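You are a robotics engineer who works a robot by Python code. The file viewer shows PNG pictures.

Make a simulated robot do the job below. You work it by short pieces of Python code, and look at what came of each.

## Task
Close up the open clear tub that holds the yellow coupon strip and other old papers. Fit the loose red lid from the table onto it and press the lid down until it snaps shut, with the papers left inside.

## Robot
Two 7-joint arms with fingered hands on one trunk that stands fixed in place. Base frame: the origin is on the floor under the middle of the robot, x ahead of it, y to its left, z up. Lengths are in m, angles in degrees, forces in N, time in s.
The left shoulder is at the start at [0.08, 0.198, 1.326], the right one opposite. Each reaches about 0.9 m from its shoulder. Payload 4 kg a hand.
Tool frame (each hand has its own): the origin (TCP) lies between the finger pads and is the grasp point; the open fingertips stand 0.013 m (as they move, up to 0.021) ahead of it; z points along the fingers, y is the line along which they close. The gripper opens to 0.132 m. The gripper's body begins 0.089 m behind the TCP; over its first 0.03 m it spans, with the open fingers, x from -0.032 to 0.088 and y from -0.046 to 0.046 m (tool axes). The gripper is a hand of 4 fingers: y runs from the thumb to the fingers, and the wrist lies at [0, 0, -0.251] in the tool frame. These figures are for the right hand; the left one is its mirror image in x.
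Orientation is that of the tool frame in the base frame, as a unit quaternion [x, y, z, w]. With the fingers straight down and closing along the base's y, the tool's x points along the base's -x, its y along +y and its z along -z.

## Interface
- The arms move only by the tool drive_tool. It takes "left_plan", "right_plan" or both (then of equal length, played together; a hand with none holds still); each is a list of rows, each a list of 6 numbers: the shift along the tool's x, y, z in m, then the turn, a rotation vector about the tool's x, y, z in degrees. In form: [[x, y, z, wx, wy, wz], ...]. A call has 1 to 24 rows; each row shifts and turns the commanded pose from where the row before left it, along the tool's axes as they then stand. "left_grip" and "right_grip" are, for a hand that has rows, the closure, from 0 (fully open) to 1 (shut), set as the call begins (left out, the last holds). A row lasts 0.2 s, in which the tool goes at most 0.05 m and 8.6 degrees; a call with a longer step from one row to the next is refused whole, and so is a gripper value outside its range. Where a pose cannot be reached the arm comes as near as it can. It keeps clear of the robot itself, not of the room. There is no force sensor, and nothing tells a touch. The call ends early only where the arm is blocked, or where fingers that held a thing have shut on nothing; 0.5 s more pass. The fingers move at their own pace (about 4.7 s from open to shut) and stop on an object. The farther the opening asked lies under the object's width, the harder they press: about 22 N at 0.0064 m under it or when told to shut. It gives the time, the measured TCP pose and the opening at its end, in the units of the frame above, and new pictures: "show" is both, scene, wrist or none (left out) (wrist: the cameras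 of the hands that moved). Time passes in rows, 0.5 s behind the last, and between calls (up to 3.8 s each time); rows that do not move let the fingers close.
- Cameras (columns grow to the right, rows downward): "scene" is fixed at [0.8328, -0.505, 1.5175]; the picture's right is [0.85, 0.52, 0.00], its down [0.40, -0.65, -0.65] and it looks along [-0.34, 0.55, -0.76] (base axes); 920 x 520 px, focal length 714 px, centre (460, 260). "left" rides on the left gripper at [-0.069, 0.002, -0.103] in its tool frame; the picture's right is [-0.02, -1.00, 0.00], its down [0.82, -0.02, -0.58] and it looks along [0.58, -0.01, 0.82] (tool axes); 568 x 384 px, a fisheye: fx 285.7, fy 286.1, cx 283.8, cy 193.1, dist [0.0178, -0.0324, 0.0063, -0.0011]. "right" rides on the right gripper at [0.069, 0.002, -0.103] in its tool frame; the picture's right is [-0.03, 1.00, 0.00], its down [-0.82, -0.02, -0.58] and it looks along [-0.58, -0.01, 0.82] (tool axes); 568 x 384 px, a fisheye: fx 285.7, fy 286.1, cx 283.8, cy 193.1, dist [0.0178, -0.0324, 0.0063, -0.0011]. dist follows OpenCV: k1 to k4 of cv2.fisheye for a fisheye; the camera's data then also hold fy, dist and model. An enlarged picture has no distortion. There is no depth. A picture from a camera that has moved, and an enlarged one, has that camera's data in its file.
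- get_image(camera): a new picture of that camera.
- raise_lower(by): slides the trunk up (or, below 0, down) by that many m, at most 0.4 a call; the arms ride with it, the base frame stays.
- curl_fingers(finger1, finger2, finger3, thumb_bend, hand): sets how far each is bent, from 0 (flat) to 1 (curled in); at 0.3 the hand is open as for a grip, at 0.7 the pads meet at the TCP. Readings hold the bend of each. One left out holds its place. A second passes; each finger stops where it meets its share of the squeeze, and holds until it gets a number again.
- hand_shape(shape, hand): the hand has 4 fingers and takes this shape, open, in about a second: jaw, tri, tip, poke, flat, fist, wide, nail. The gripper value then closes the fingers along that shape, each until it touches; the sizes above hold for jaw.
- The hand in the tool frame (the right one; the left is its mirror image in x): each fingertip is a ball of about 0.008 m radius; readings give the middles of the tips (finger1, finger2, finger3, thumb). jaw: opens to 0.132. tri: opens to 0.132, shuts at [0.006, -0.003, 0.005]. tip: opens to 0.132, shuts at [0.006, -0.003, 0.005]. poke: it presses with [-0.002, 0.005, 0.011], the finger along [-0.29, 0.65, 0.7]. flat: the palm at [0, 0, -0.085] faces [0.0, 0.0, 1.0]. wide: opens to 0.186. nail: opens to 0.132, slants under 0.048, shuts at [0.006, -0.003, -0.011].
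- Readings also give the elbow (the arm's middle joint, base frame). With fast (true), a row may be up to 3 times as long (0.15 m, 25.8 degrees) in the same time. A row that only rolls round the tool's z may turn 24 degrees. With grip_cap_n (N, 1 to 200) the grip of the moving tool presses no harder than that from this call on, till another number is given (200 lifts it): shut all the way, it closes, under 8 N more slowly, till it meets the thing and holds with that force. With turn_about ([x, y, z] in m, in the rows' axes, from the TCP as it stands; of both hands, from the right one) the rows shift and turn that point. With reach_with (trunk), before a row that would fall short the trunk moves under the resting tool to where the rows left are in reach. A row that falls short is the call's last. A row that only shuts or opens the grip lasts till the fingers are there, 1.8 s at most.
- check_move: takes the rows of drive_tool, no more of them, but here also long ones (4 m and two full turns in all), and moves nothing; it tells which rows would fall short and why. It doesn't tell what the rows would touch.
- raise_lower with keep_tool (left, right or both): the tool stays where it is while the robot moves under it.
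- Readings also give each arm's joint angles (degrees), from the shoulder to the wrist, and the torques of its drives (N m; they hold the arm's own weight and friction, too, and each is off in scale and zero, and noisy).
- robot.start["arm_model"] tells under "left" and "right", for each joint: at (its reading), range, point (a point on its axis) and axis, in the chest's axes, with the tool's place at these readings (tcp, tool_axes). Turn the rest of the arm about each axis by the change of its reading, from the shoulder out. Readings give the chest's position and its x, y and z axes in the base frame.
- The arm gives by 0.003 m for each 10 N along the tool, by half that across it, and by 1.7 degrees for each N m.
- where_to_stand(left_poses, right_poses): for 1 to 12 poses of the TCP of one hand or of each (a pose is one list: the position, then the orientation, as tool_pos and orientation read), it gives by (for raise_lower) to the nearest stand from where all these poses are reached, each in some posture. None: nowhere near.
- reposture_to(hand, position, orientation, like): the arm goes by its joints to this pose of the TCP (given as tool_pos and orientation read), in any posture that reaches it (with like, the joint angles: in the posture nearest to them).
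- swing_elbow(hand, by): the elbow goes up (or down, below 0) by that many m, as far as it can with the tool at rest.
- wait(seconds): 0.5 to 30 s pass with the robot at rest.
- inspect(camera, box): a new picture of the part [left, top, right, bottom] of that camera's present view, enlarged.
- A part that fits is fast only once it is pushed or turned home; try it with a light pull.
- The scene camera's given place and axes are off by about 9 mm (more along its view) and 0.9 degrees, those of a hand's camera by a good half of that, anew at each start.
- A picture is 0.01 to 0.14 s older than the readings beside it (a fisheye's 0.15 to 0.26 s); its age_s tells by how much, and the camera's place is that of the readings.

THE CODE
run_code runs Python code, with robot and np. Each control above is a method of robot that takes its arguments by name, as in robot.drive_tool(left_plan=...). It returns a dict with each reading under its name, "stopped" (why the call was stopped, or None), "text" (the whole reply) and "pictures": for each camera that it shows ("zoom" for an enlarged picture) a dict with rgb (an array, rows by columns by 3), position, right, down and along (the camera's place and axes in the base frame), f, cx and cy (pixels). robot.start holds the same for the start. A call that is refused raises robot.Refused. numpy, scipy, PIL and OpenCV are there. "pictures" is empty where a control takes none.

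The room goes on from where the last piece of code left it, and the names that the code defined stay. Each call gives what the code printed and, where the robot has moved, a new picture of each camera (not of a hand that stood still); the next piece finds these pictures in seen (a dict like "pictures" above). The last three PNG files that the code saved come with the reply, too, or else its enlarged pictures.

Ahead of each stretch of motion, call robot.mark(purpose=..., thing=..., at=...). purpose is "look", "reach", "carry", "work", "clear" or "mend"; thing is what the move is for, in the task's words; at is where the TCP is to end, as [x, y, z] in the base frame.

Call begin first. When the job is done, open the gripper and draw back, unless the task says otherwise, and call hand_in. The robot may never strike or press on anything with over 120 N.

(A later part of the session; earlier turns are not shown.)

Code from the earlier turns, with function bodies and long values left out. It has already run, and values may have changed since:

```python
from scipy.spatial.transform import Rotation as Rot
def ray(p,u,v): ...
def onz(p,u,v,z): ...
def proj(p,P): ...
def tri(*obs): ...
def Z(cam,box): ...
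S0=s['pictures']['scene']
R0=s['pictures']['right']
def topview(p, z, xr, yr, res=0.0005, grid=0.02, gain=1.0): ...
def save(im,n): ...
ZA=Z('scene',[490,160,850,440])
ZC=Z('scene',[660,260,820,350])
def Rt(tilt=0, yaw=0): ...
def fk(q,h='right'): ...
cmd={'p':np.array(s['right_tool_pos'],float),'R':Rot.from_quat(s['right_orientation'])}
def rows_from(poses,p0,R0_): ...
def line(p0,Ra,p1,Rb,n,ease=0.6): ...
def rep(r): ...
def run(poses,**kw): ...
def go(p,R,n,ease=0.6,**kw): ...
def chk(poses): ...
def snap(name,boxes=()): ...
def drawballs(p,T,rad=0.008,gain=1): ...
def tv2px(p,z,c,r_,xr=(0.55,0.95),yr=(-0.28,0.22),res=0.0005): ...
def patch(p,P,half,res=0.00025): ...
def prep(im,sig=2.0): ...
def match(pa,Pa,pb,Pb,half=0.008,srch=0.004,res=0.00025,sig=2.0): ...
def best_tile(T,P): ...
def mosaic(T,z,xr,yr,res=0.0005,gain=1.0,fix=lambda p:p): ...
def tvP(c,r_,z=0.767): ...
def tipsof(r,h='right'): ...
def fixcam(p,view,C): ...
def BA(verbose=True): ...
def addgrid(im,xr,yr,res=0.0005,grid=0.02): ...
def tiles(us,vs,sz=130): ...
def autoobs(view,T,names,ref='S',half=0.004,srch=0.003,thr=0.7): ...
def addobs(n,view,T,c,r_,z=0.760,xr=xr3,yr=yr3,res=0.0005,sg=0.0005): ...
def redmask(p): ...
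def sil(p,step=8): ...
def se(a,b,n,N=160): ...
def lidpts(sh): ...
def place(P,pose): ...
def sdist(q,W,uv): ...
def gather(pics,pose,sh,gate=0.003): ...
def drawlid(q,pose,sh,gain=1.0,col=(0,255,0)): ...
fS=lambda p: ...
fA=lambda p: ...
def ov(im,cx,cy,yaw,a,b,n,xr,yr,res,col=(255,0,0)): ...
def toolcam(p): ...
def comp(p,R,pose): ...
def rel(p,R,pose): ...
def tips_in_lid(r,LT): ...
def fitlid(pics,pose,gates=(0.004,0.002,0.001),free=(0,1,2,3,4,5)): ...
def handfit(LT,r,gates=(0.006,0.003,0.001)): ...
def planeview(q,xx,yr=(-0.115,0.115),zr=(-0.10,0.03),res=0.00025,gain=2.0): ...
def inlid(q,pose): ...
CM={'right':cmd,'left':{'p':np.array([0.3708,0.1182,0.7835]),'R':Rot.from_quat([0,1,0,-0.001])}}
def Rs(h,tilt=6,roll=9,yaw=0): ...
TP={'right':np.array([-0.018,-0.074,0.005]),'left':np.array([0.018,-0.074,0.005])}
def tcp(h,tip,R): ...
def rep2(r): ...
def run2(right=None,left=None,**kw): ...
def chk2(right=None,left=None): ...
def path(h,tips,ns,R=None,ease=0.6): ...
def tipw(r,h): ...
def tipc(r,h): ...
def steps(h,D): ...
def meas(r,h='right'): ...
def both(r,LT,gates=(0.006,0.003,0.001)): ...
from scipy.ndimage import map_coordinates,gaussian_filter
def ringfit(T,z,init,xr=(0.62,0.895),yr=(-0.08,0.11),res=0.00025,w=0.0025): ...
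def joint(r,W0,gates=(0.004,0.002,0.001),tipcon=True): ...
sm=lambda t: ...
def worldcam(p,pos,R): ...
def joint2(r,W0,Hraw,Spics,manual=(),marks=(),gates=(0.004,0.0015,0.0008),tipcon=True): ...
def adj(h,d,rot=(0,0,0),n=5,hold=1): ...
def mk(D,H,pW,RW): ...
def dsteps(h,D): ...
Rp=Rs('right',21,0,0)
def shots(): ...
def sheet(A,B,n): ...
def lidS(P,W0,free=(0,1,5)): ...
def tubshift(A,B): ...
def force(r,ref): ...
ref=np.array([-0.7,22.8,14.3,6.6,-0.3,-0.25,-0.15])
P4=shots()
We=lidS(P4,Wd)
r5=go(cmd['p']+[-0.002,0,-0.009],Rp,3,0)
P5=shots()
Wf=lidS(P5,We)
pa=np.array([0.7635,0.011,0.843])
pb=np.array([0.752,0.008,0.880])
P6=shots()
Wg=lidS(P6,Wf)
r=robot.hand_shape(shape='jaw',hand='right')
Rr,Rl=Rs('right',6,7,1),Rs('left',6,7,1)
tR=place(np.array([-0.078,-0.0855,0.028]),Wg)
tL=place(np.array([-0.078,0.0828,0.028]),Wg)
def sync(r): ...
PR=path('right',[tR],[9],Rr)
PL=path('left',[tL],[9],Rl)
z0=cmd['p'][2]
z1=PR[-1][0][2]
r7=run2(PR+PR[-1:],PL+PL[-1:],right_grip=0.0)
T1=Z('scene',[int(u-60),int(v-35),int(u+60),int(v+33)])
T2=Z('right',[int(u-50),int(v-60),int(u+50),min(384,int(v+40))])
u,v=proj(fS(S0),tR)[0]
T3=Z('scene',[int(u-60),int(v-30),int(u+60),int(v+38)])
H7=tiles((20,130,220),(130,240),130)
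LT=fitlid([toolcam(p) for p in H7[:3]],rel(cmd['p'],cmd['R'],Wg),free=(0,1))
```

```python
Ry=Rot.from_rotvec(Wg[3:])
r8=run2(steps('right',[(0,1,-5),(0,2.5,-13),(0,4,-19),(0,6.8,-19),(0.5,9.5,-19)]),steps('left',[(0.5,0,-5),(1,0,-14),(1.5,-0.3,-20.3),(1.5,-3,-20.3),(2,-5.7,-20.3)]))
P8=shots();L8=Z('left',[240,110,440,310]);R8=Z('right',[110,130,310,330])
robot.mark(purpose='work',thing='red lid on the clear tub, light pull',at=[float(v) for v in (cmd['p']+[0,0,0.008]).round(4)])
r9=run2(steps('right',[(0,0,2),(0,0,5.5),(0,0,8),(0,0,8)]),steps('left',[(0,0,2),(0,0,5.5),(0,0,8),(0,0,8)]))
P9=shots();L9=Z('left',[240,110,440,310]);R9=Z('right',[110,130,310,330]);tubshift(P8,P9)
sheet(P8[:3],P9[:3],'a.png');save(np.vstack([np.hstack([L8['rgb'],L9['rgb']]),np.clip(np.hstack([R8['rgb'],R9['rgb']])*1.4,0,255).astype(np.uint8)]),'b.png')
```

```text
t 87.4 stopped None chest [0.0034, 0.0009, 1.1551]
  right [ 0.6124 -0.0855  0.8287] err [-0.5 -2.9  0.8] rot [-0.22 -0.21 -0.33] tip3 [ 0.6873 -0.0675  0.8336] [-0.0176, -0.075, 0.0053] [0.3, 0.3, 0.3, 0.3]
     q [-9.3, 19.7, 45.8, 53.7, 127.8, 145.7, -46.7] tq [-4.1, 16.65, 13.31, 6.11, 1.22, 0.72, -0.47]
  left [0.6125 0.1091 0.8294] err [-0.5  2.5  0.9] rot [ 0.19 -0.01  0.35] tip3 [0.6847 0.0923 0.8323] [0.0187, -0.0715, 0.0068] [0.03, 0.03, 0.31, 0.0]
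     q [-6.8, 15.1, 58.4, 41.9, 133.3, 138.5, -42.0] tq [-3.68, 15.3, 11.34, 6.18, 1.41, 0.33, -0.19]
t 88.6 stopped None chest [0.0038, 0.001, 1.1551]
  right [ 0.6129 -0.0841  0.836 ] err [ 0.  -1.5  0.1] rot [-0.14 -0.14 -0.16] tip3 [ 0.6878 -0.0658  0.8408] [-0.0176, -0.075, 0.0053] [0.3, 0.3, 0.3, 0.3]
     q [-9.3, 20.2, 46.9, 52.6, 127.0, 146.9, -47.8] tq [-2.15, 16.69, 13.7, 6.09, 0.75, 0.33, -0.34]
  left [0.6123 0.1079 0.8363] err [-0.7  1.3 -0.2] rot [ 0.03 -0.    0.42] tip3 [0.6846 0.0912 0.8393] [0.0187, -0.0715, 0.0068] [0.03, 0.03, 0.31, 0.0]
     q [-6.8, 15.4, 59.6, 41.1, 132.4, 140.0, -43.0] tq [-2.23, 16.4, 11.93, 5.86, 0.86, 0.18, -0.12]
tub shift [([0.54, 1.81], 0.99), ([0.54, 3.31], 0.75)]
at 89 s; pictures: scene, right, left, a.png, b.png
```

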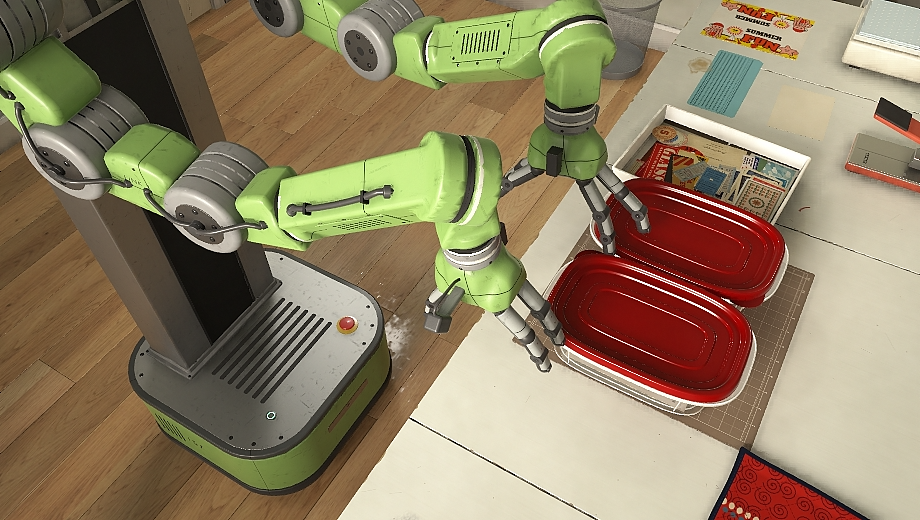

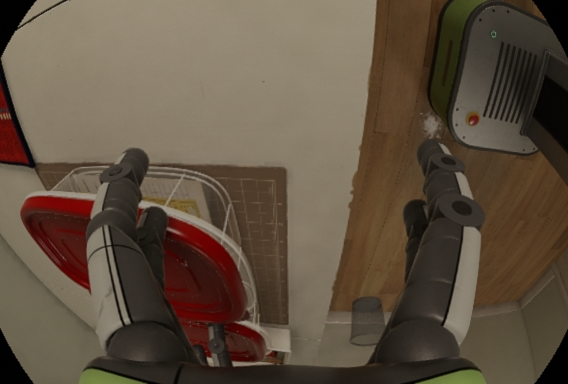

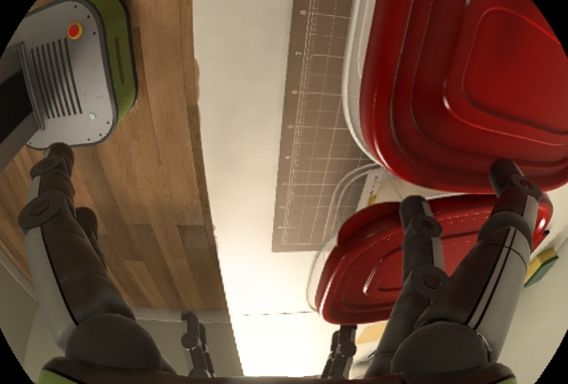

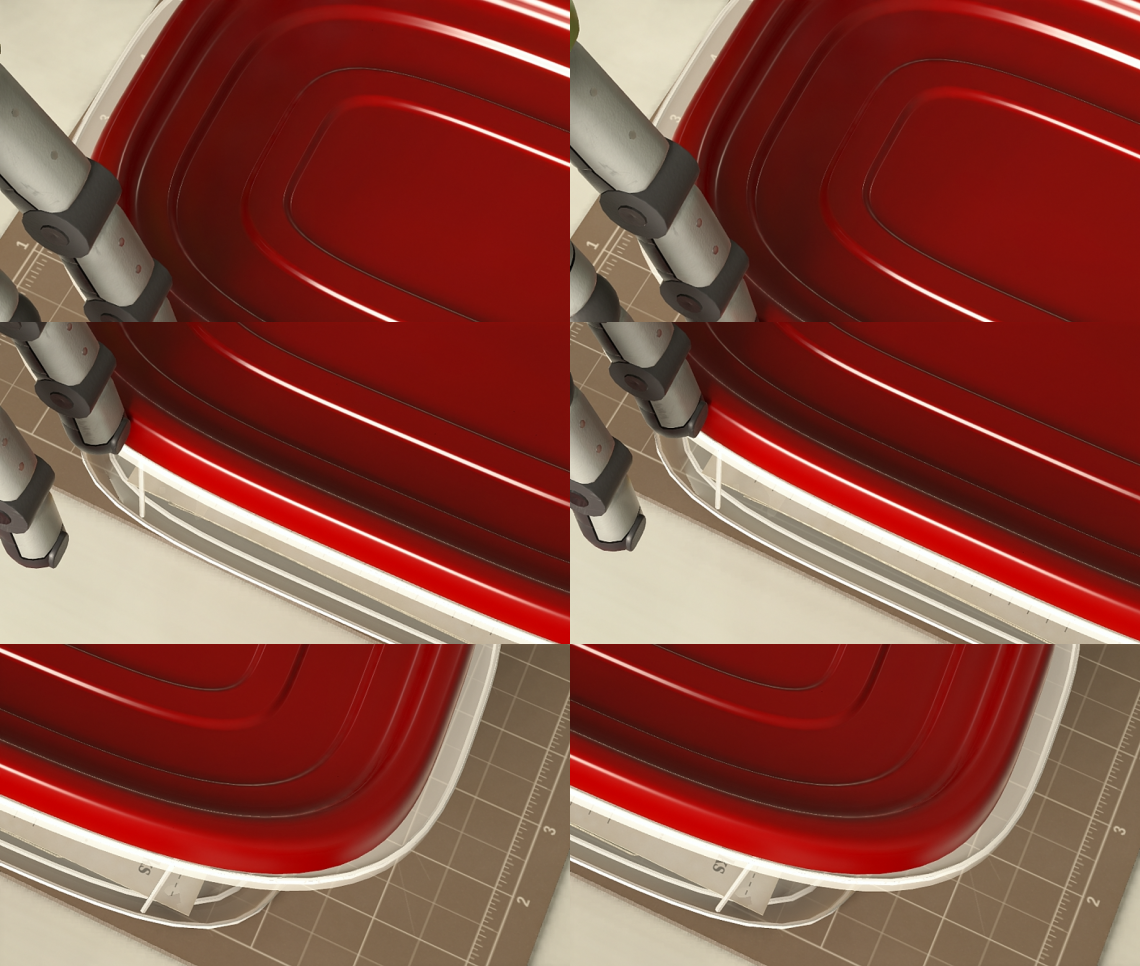

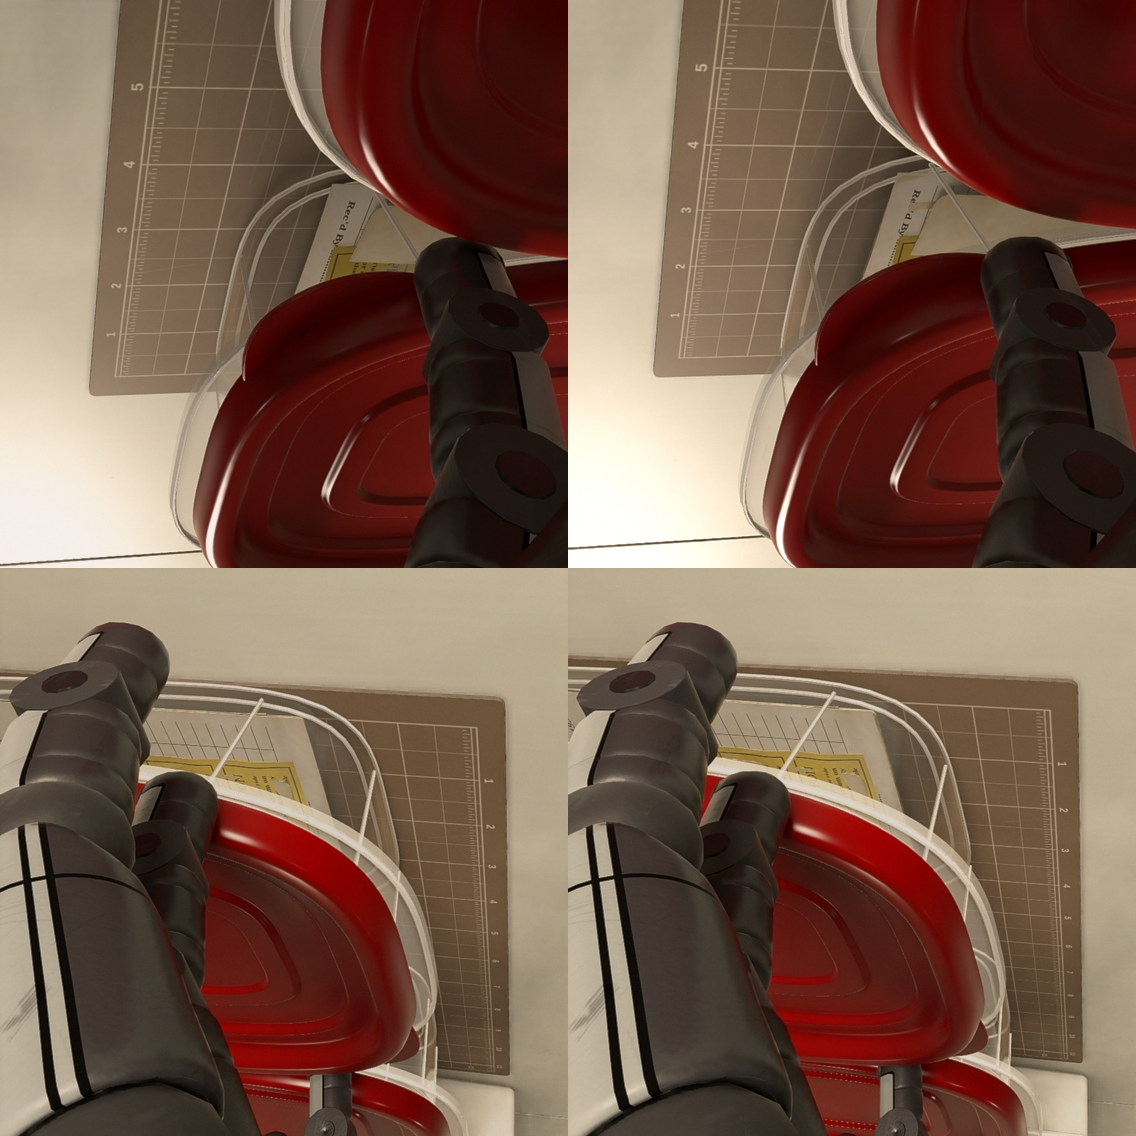

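```python
def sh(A,B,P,half=0.006):
    P=np.array(P,float);Q,sc=match(fS(A),P,fS(B),P,half=half,srch=0.006);return ((Q-P)*1000)[:2].round(2).tolist(),round(float(sc),2)
def edges(p,x):
    im=topview(fS(p),0.823,(x-0.002,x+0.002),(-0.078,-0.048),res=0.00005,grid=0).astype(float).mean(0);y=-0.048-np.arange(len(im))*0.00005
    g=gaussian_filter(im[:,1],3);d=np.gradient(g);i=d.argmax();j=i+20+d[i+20:i+170].argmin();return round(y[i]*1000,2),round(y[j]*1000,2),round((y[i]-y[j])*1000,2)
for x,k in((0.71,1),(0.73,1),(0.76,1),(0.80,2)):
    print(x,'lid edge, flange edge, gap: pressed',edges(P5[k],x),'held',edges(P8[k],x),'pulled',edges(P9[k],x))
print('rib foot near',sh(P8[1],P9[1],[0.695,-0.032,0.770],0.004),'far',sh(P8[2],P9[2],[0.829,-0.030,0.770],0.004))
```

```text
0.71 lid edge, flange edge, gap: pressed (np.float64(-55.65), np.float64(-56.65), np.float64(1.0)) held (np.float64(-54.1), np.float64(-55.1), np.float64(1.0)) pulled (np.float64(-49.85), np.float64(-50.85), np.float64(1.0))
0.73 lid edge, flange edge, gap: pressed (np.float64(-56.55), np.float64(-57.55), np.float64(1.0)) held (np.float64(-54.7), np.float64(-55.7), np.float64(1.0)) pulled (np.float64(-50.9), np.float64(-51.95), np.float64(1.05))
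0.76 lid edge, flange edge, gap: pressed (np.float64(-56.4), np.float64(-57.4), np.float64(1.0)) held (np.float64(-54.15), np.float64(-55.15), np.float64(1.0)) pulled (np.float64(-50.95), np.float64(-52.0), np.float64(1.05))
0.8 lid edge, flange edge, gap: pressed (np.float64(-64.0), np.float64(-68.3), np.float64(4.3)) held (np.float64(-61.3), np.float64(-65.65), np.float64(4.35)) pulled (np.float64(-59.0), np.float64(-63.45), np.float64(4.45))
rib foot near ([0.32, 4.49], 1.0) far ([1.36, 1.7], 0.97)
at 89 s; pictures: none, as the robot has not moved
```

```python
r10=run2(steps('right',[(0,-1,-2.5),(0,-2.2,-6),(0,-2.5,-8.3)]),steps('left',[(0,-1,-2),(0,-2.2,-5),(0,-2.5,-7)]))
robot.mark(purpose='clear',thing='closed clear tub',at=[0.46,-0.16,0.90])
def away(h,out,end):
    P=steps(h,[(-0.5,out*0.6,0),(-2,out,2),(-6,out,11),(-14,out*1.1,24)]);p=P[-1][0];e=np.array(end)
    for t in(0.13,0.31,0.51,0.71,0.88,1.0): P.append((p+(e-p)*np.array([t,t,1-(1-t)**2]),CM[h]['R']))
    return P
PR=away('right',-8,[0.46,-0.16,0.90]);PL=away('left',6,[0.48,0.15,0.89]);chk2(PR,PL)
r11=run2(PR,PL)
EA=Z('scene',[490,160,850,440]);P11=shots();Wh=lidS(P11,Wg)
print([edges(P11[2],0.80),edges(P5[2],0.80)])
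EN=Z('scene',[660,260,820,350]);print('neighbour shift',sh(ZC,EN,[0.866,0.108,0.825]))
save(ZA['rgb'],'a.png');save(EA['rgb'],'b.png')
```

```text
t 89.7 stopped None chest [0.0034, 0.001, 1.1551]
  right [ 0.6128 -0.0884  0.8298] err [-0.1 -3.3  2.2] rot [-0.14 -0.15 -0.08] tip3 [ 0.6876 -0.07    0.8346] [-0.0176, -0.075, 0.0053] [0.3, 0.3, 0.3, 0.3]
     q [-9.0, 20.1, 45.8, 53.2, 127.9, 145.8, -47.3] tq [-0.95, 16.91, 13.77, 5.77, -0.01, 0.11, -0.2]
  left [0.6135 0.1061 0.8301] err [0.4 2.  0.6] rot [-0.11 -0.03 -0.07] tip3 [0.6865 0.09   0.8332] [0.0175, -0.0724, 0.0067] [0.03, 0.03, 0.31, 0.0]
     q [-7.0, 15.2, 58.3, 41.9, 133.5, 138.5, -42.2] tq [-0.59, 14.42, 11.12, 5.29, 0.26, -0.18, 0.12]
left hand would fall short: row 9, 10 (row 9: joint 3, 6 at its end (1 is at the shoulder); short by 0.005 m and 0.0 degrees; the last pose is in reach with the trunk moved by 0.05 m; with reach_with the robot looks for a place from which the rows are in reach)
right hand would fall short: row 8, 9, 10 (row 8: joint 3, 6 at its end (1 is at the shoulder); short by 0.007 m and 0.0 degrees; the last pose is in reach with the trunk moved by 0.05 m; with reach_with the robot looks for a place from which the rows are in reach)
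left fingertips at the last pose, as now bent (base frame): [[0.378, 0.167, 0.889], [0.379, 0.131, 0.894], [0.553, 0.134, 0.893], [0.579, 0.173, 0.912]]
right fingertips at the last pose, as now bent (base frame): [[0.388, -0.179, 0.884], [0.387, -0.144, 0.89], [0.535, -0.143, 0.906], [0.535, -0.178, 0.901]]
t 92.5 stopped None chest [0.003, 0.0003, 1.1571]
  right [ 0.5072 -0.1391  0.8945] err [47.2 20.9 -5.5] rot [-0.23 -0.07  0.  ] tip3 [ 0.582  -0.1206  0.8992] [-0.0176, -0.075, 0.0053] [0.3, 0.3, 0.3, 0.3]
     q [-4.0, -14.9, 94.0, 46.1, 112.1, 165.1, -68.1] tq [-0.92, 10.69, 13.66, 5.13, -0.02, 0.12, -0.08]
  left [0.5143 0.1401 0.8874] err [34.3 -9.9 -2.6] rot [ 0.05  0.12 -0.15] tip3 [0.5861 0.1234 0.8892] [0.0179, -0.0711, 0.0077] [0.03, 0.03, 0.31, 0.0]
     q [-3.9, -13.9, 94.1, 43.0, 118.3, 158.1, -60.1] tq [-1.04, 10.93, 11.71, 5.34, 0.25, -0.05, 0.07]
lid [9.67 0.99 0.  ] [0.   0.   2.21] 326
[(np.float64(-63.05), np.float64(-67.4), np.float64(4.35)), (np.float64(-64.0), np.float64(-68.3), np.float64(4.3))]
neighbour shift ([0.17, 1.6], 0.94)
at 93 s; pictures: scene, right, left, a.png, b.png
```

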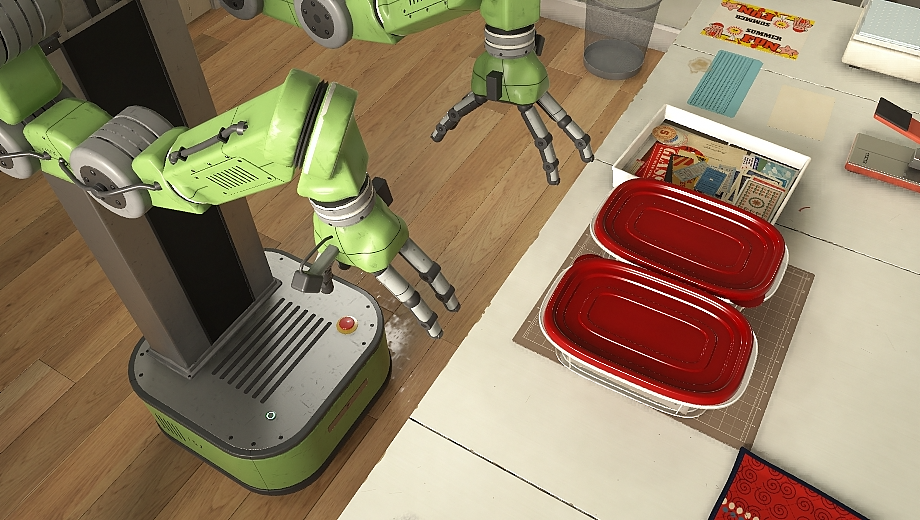

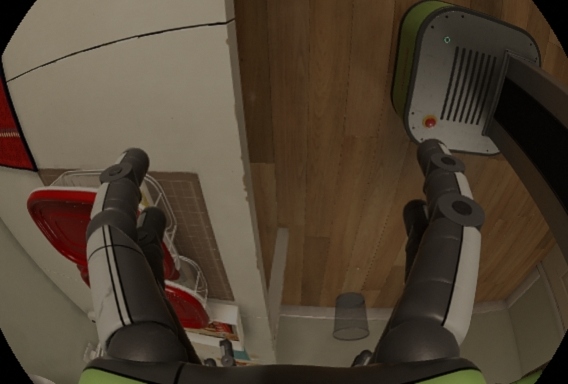

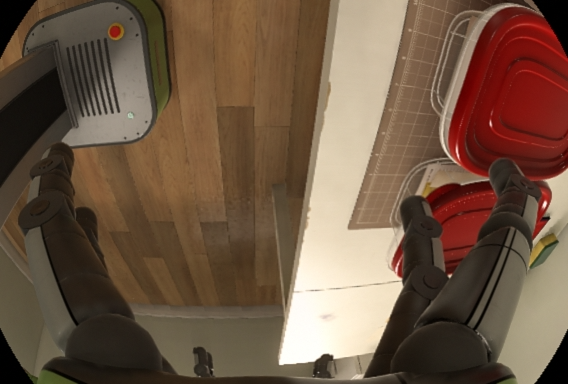

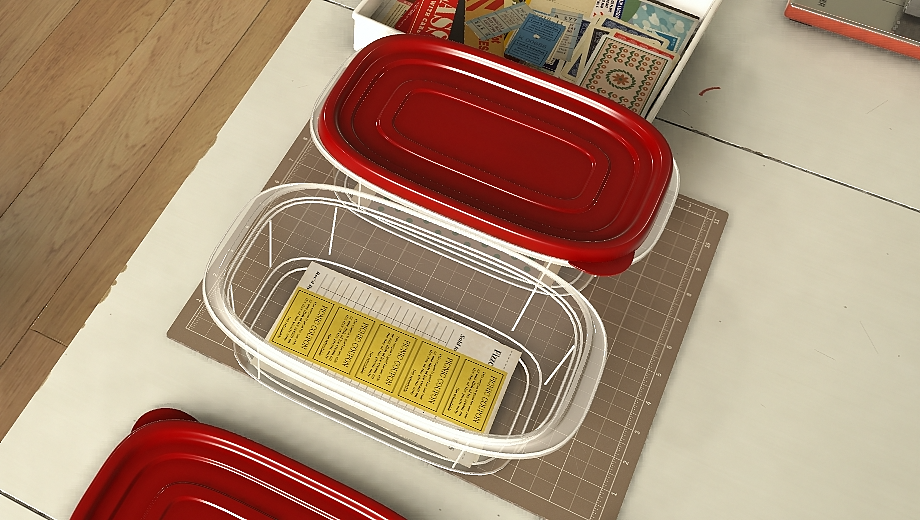

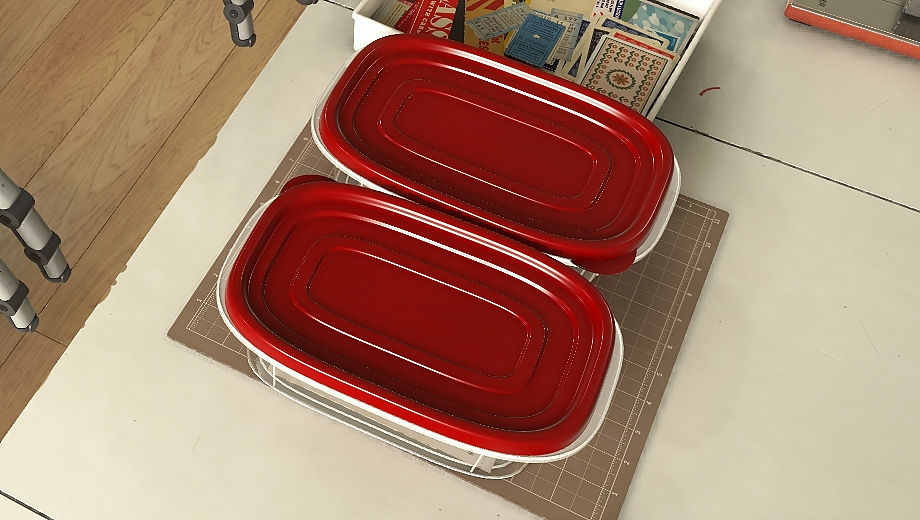

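Request:
hand_in()

```text
Handed in.
```

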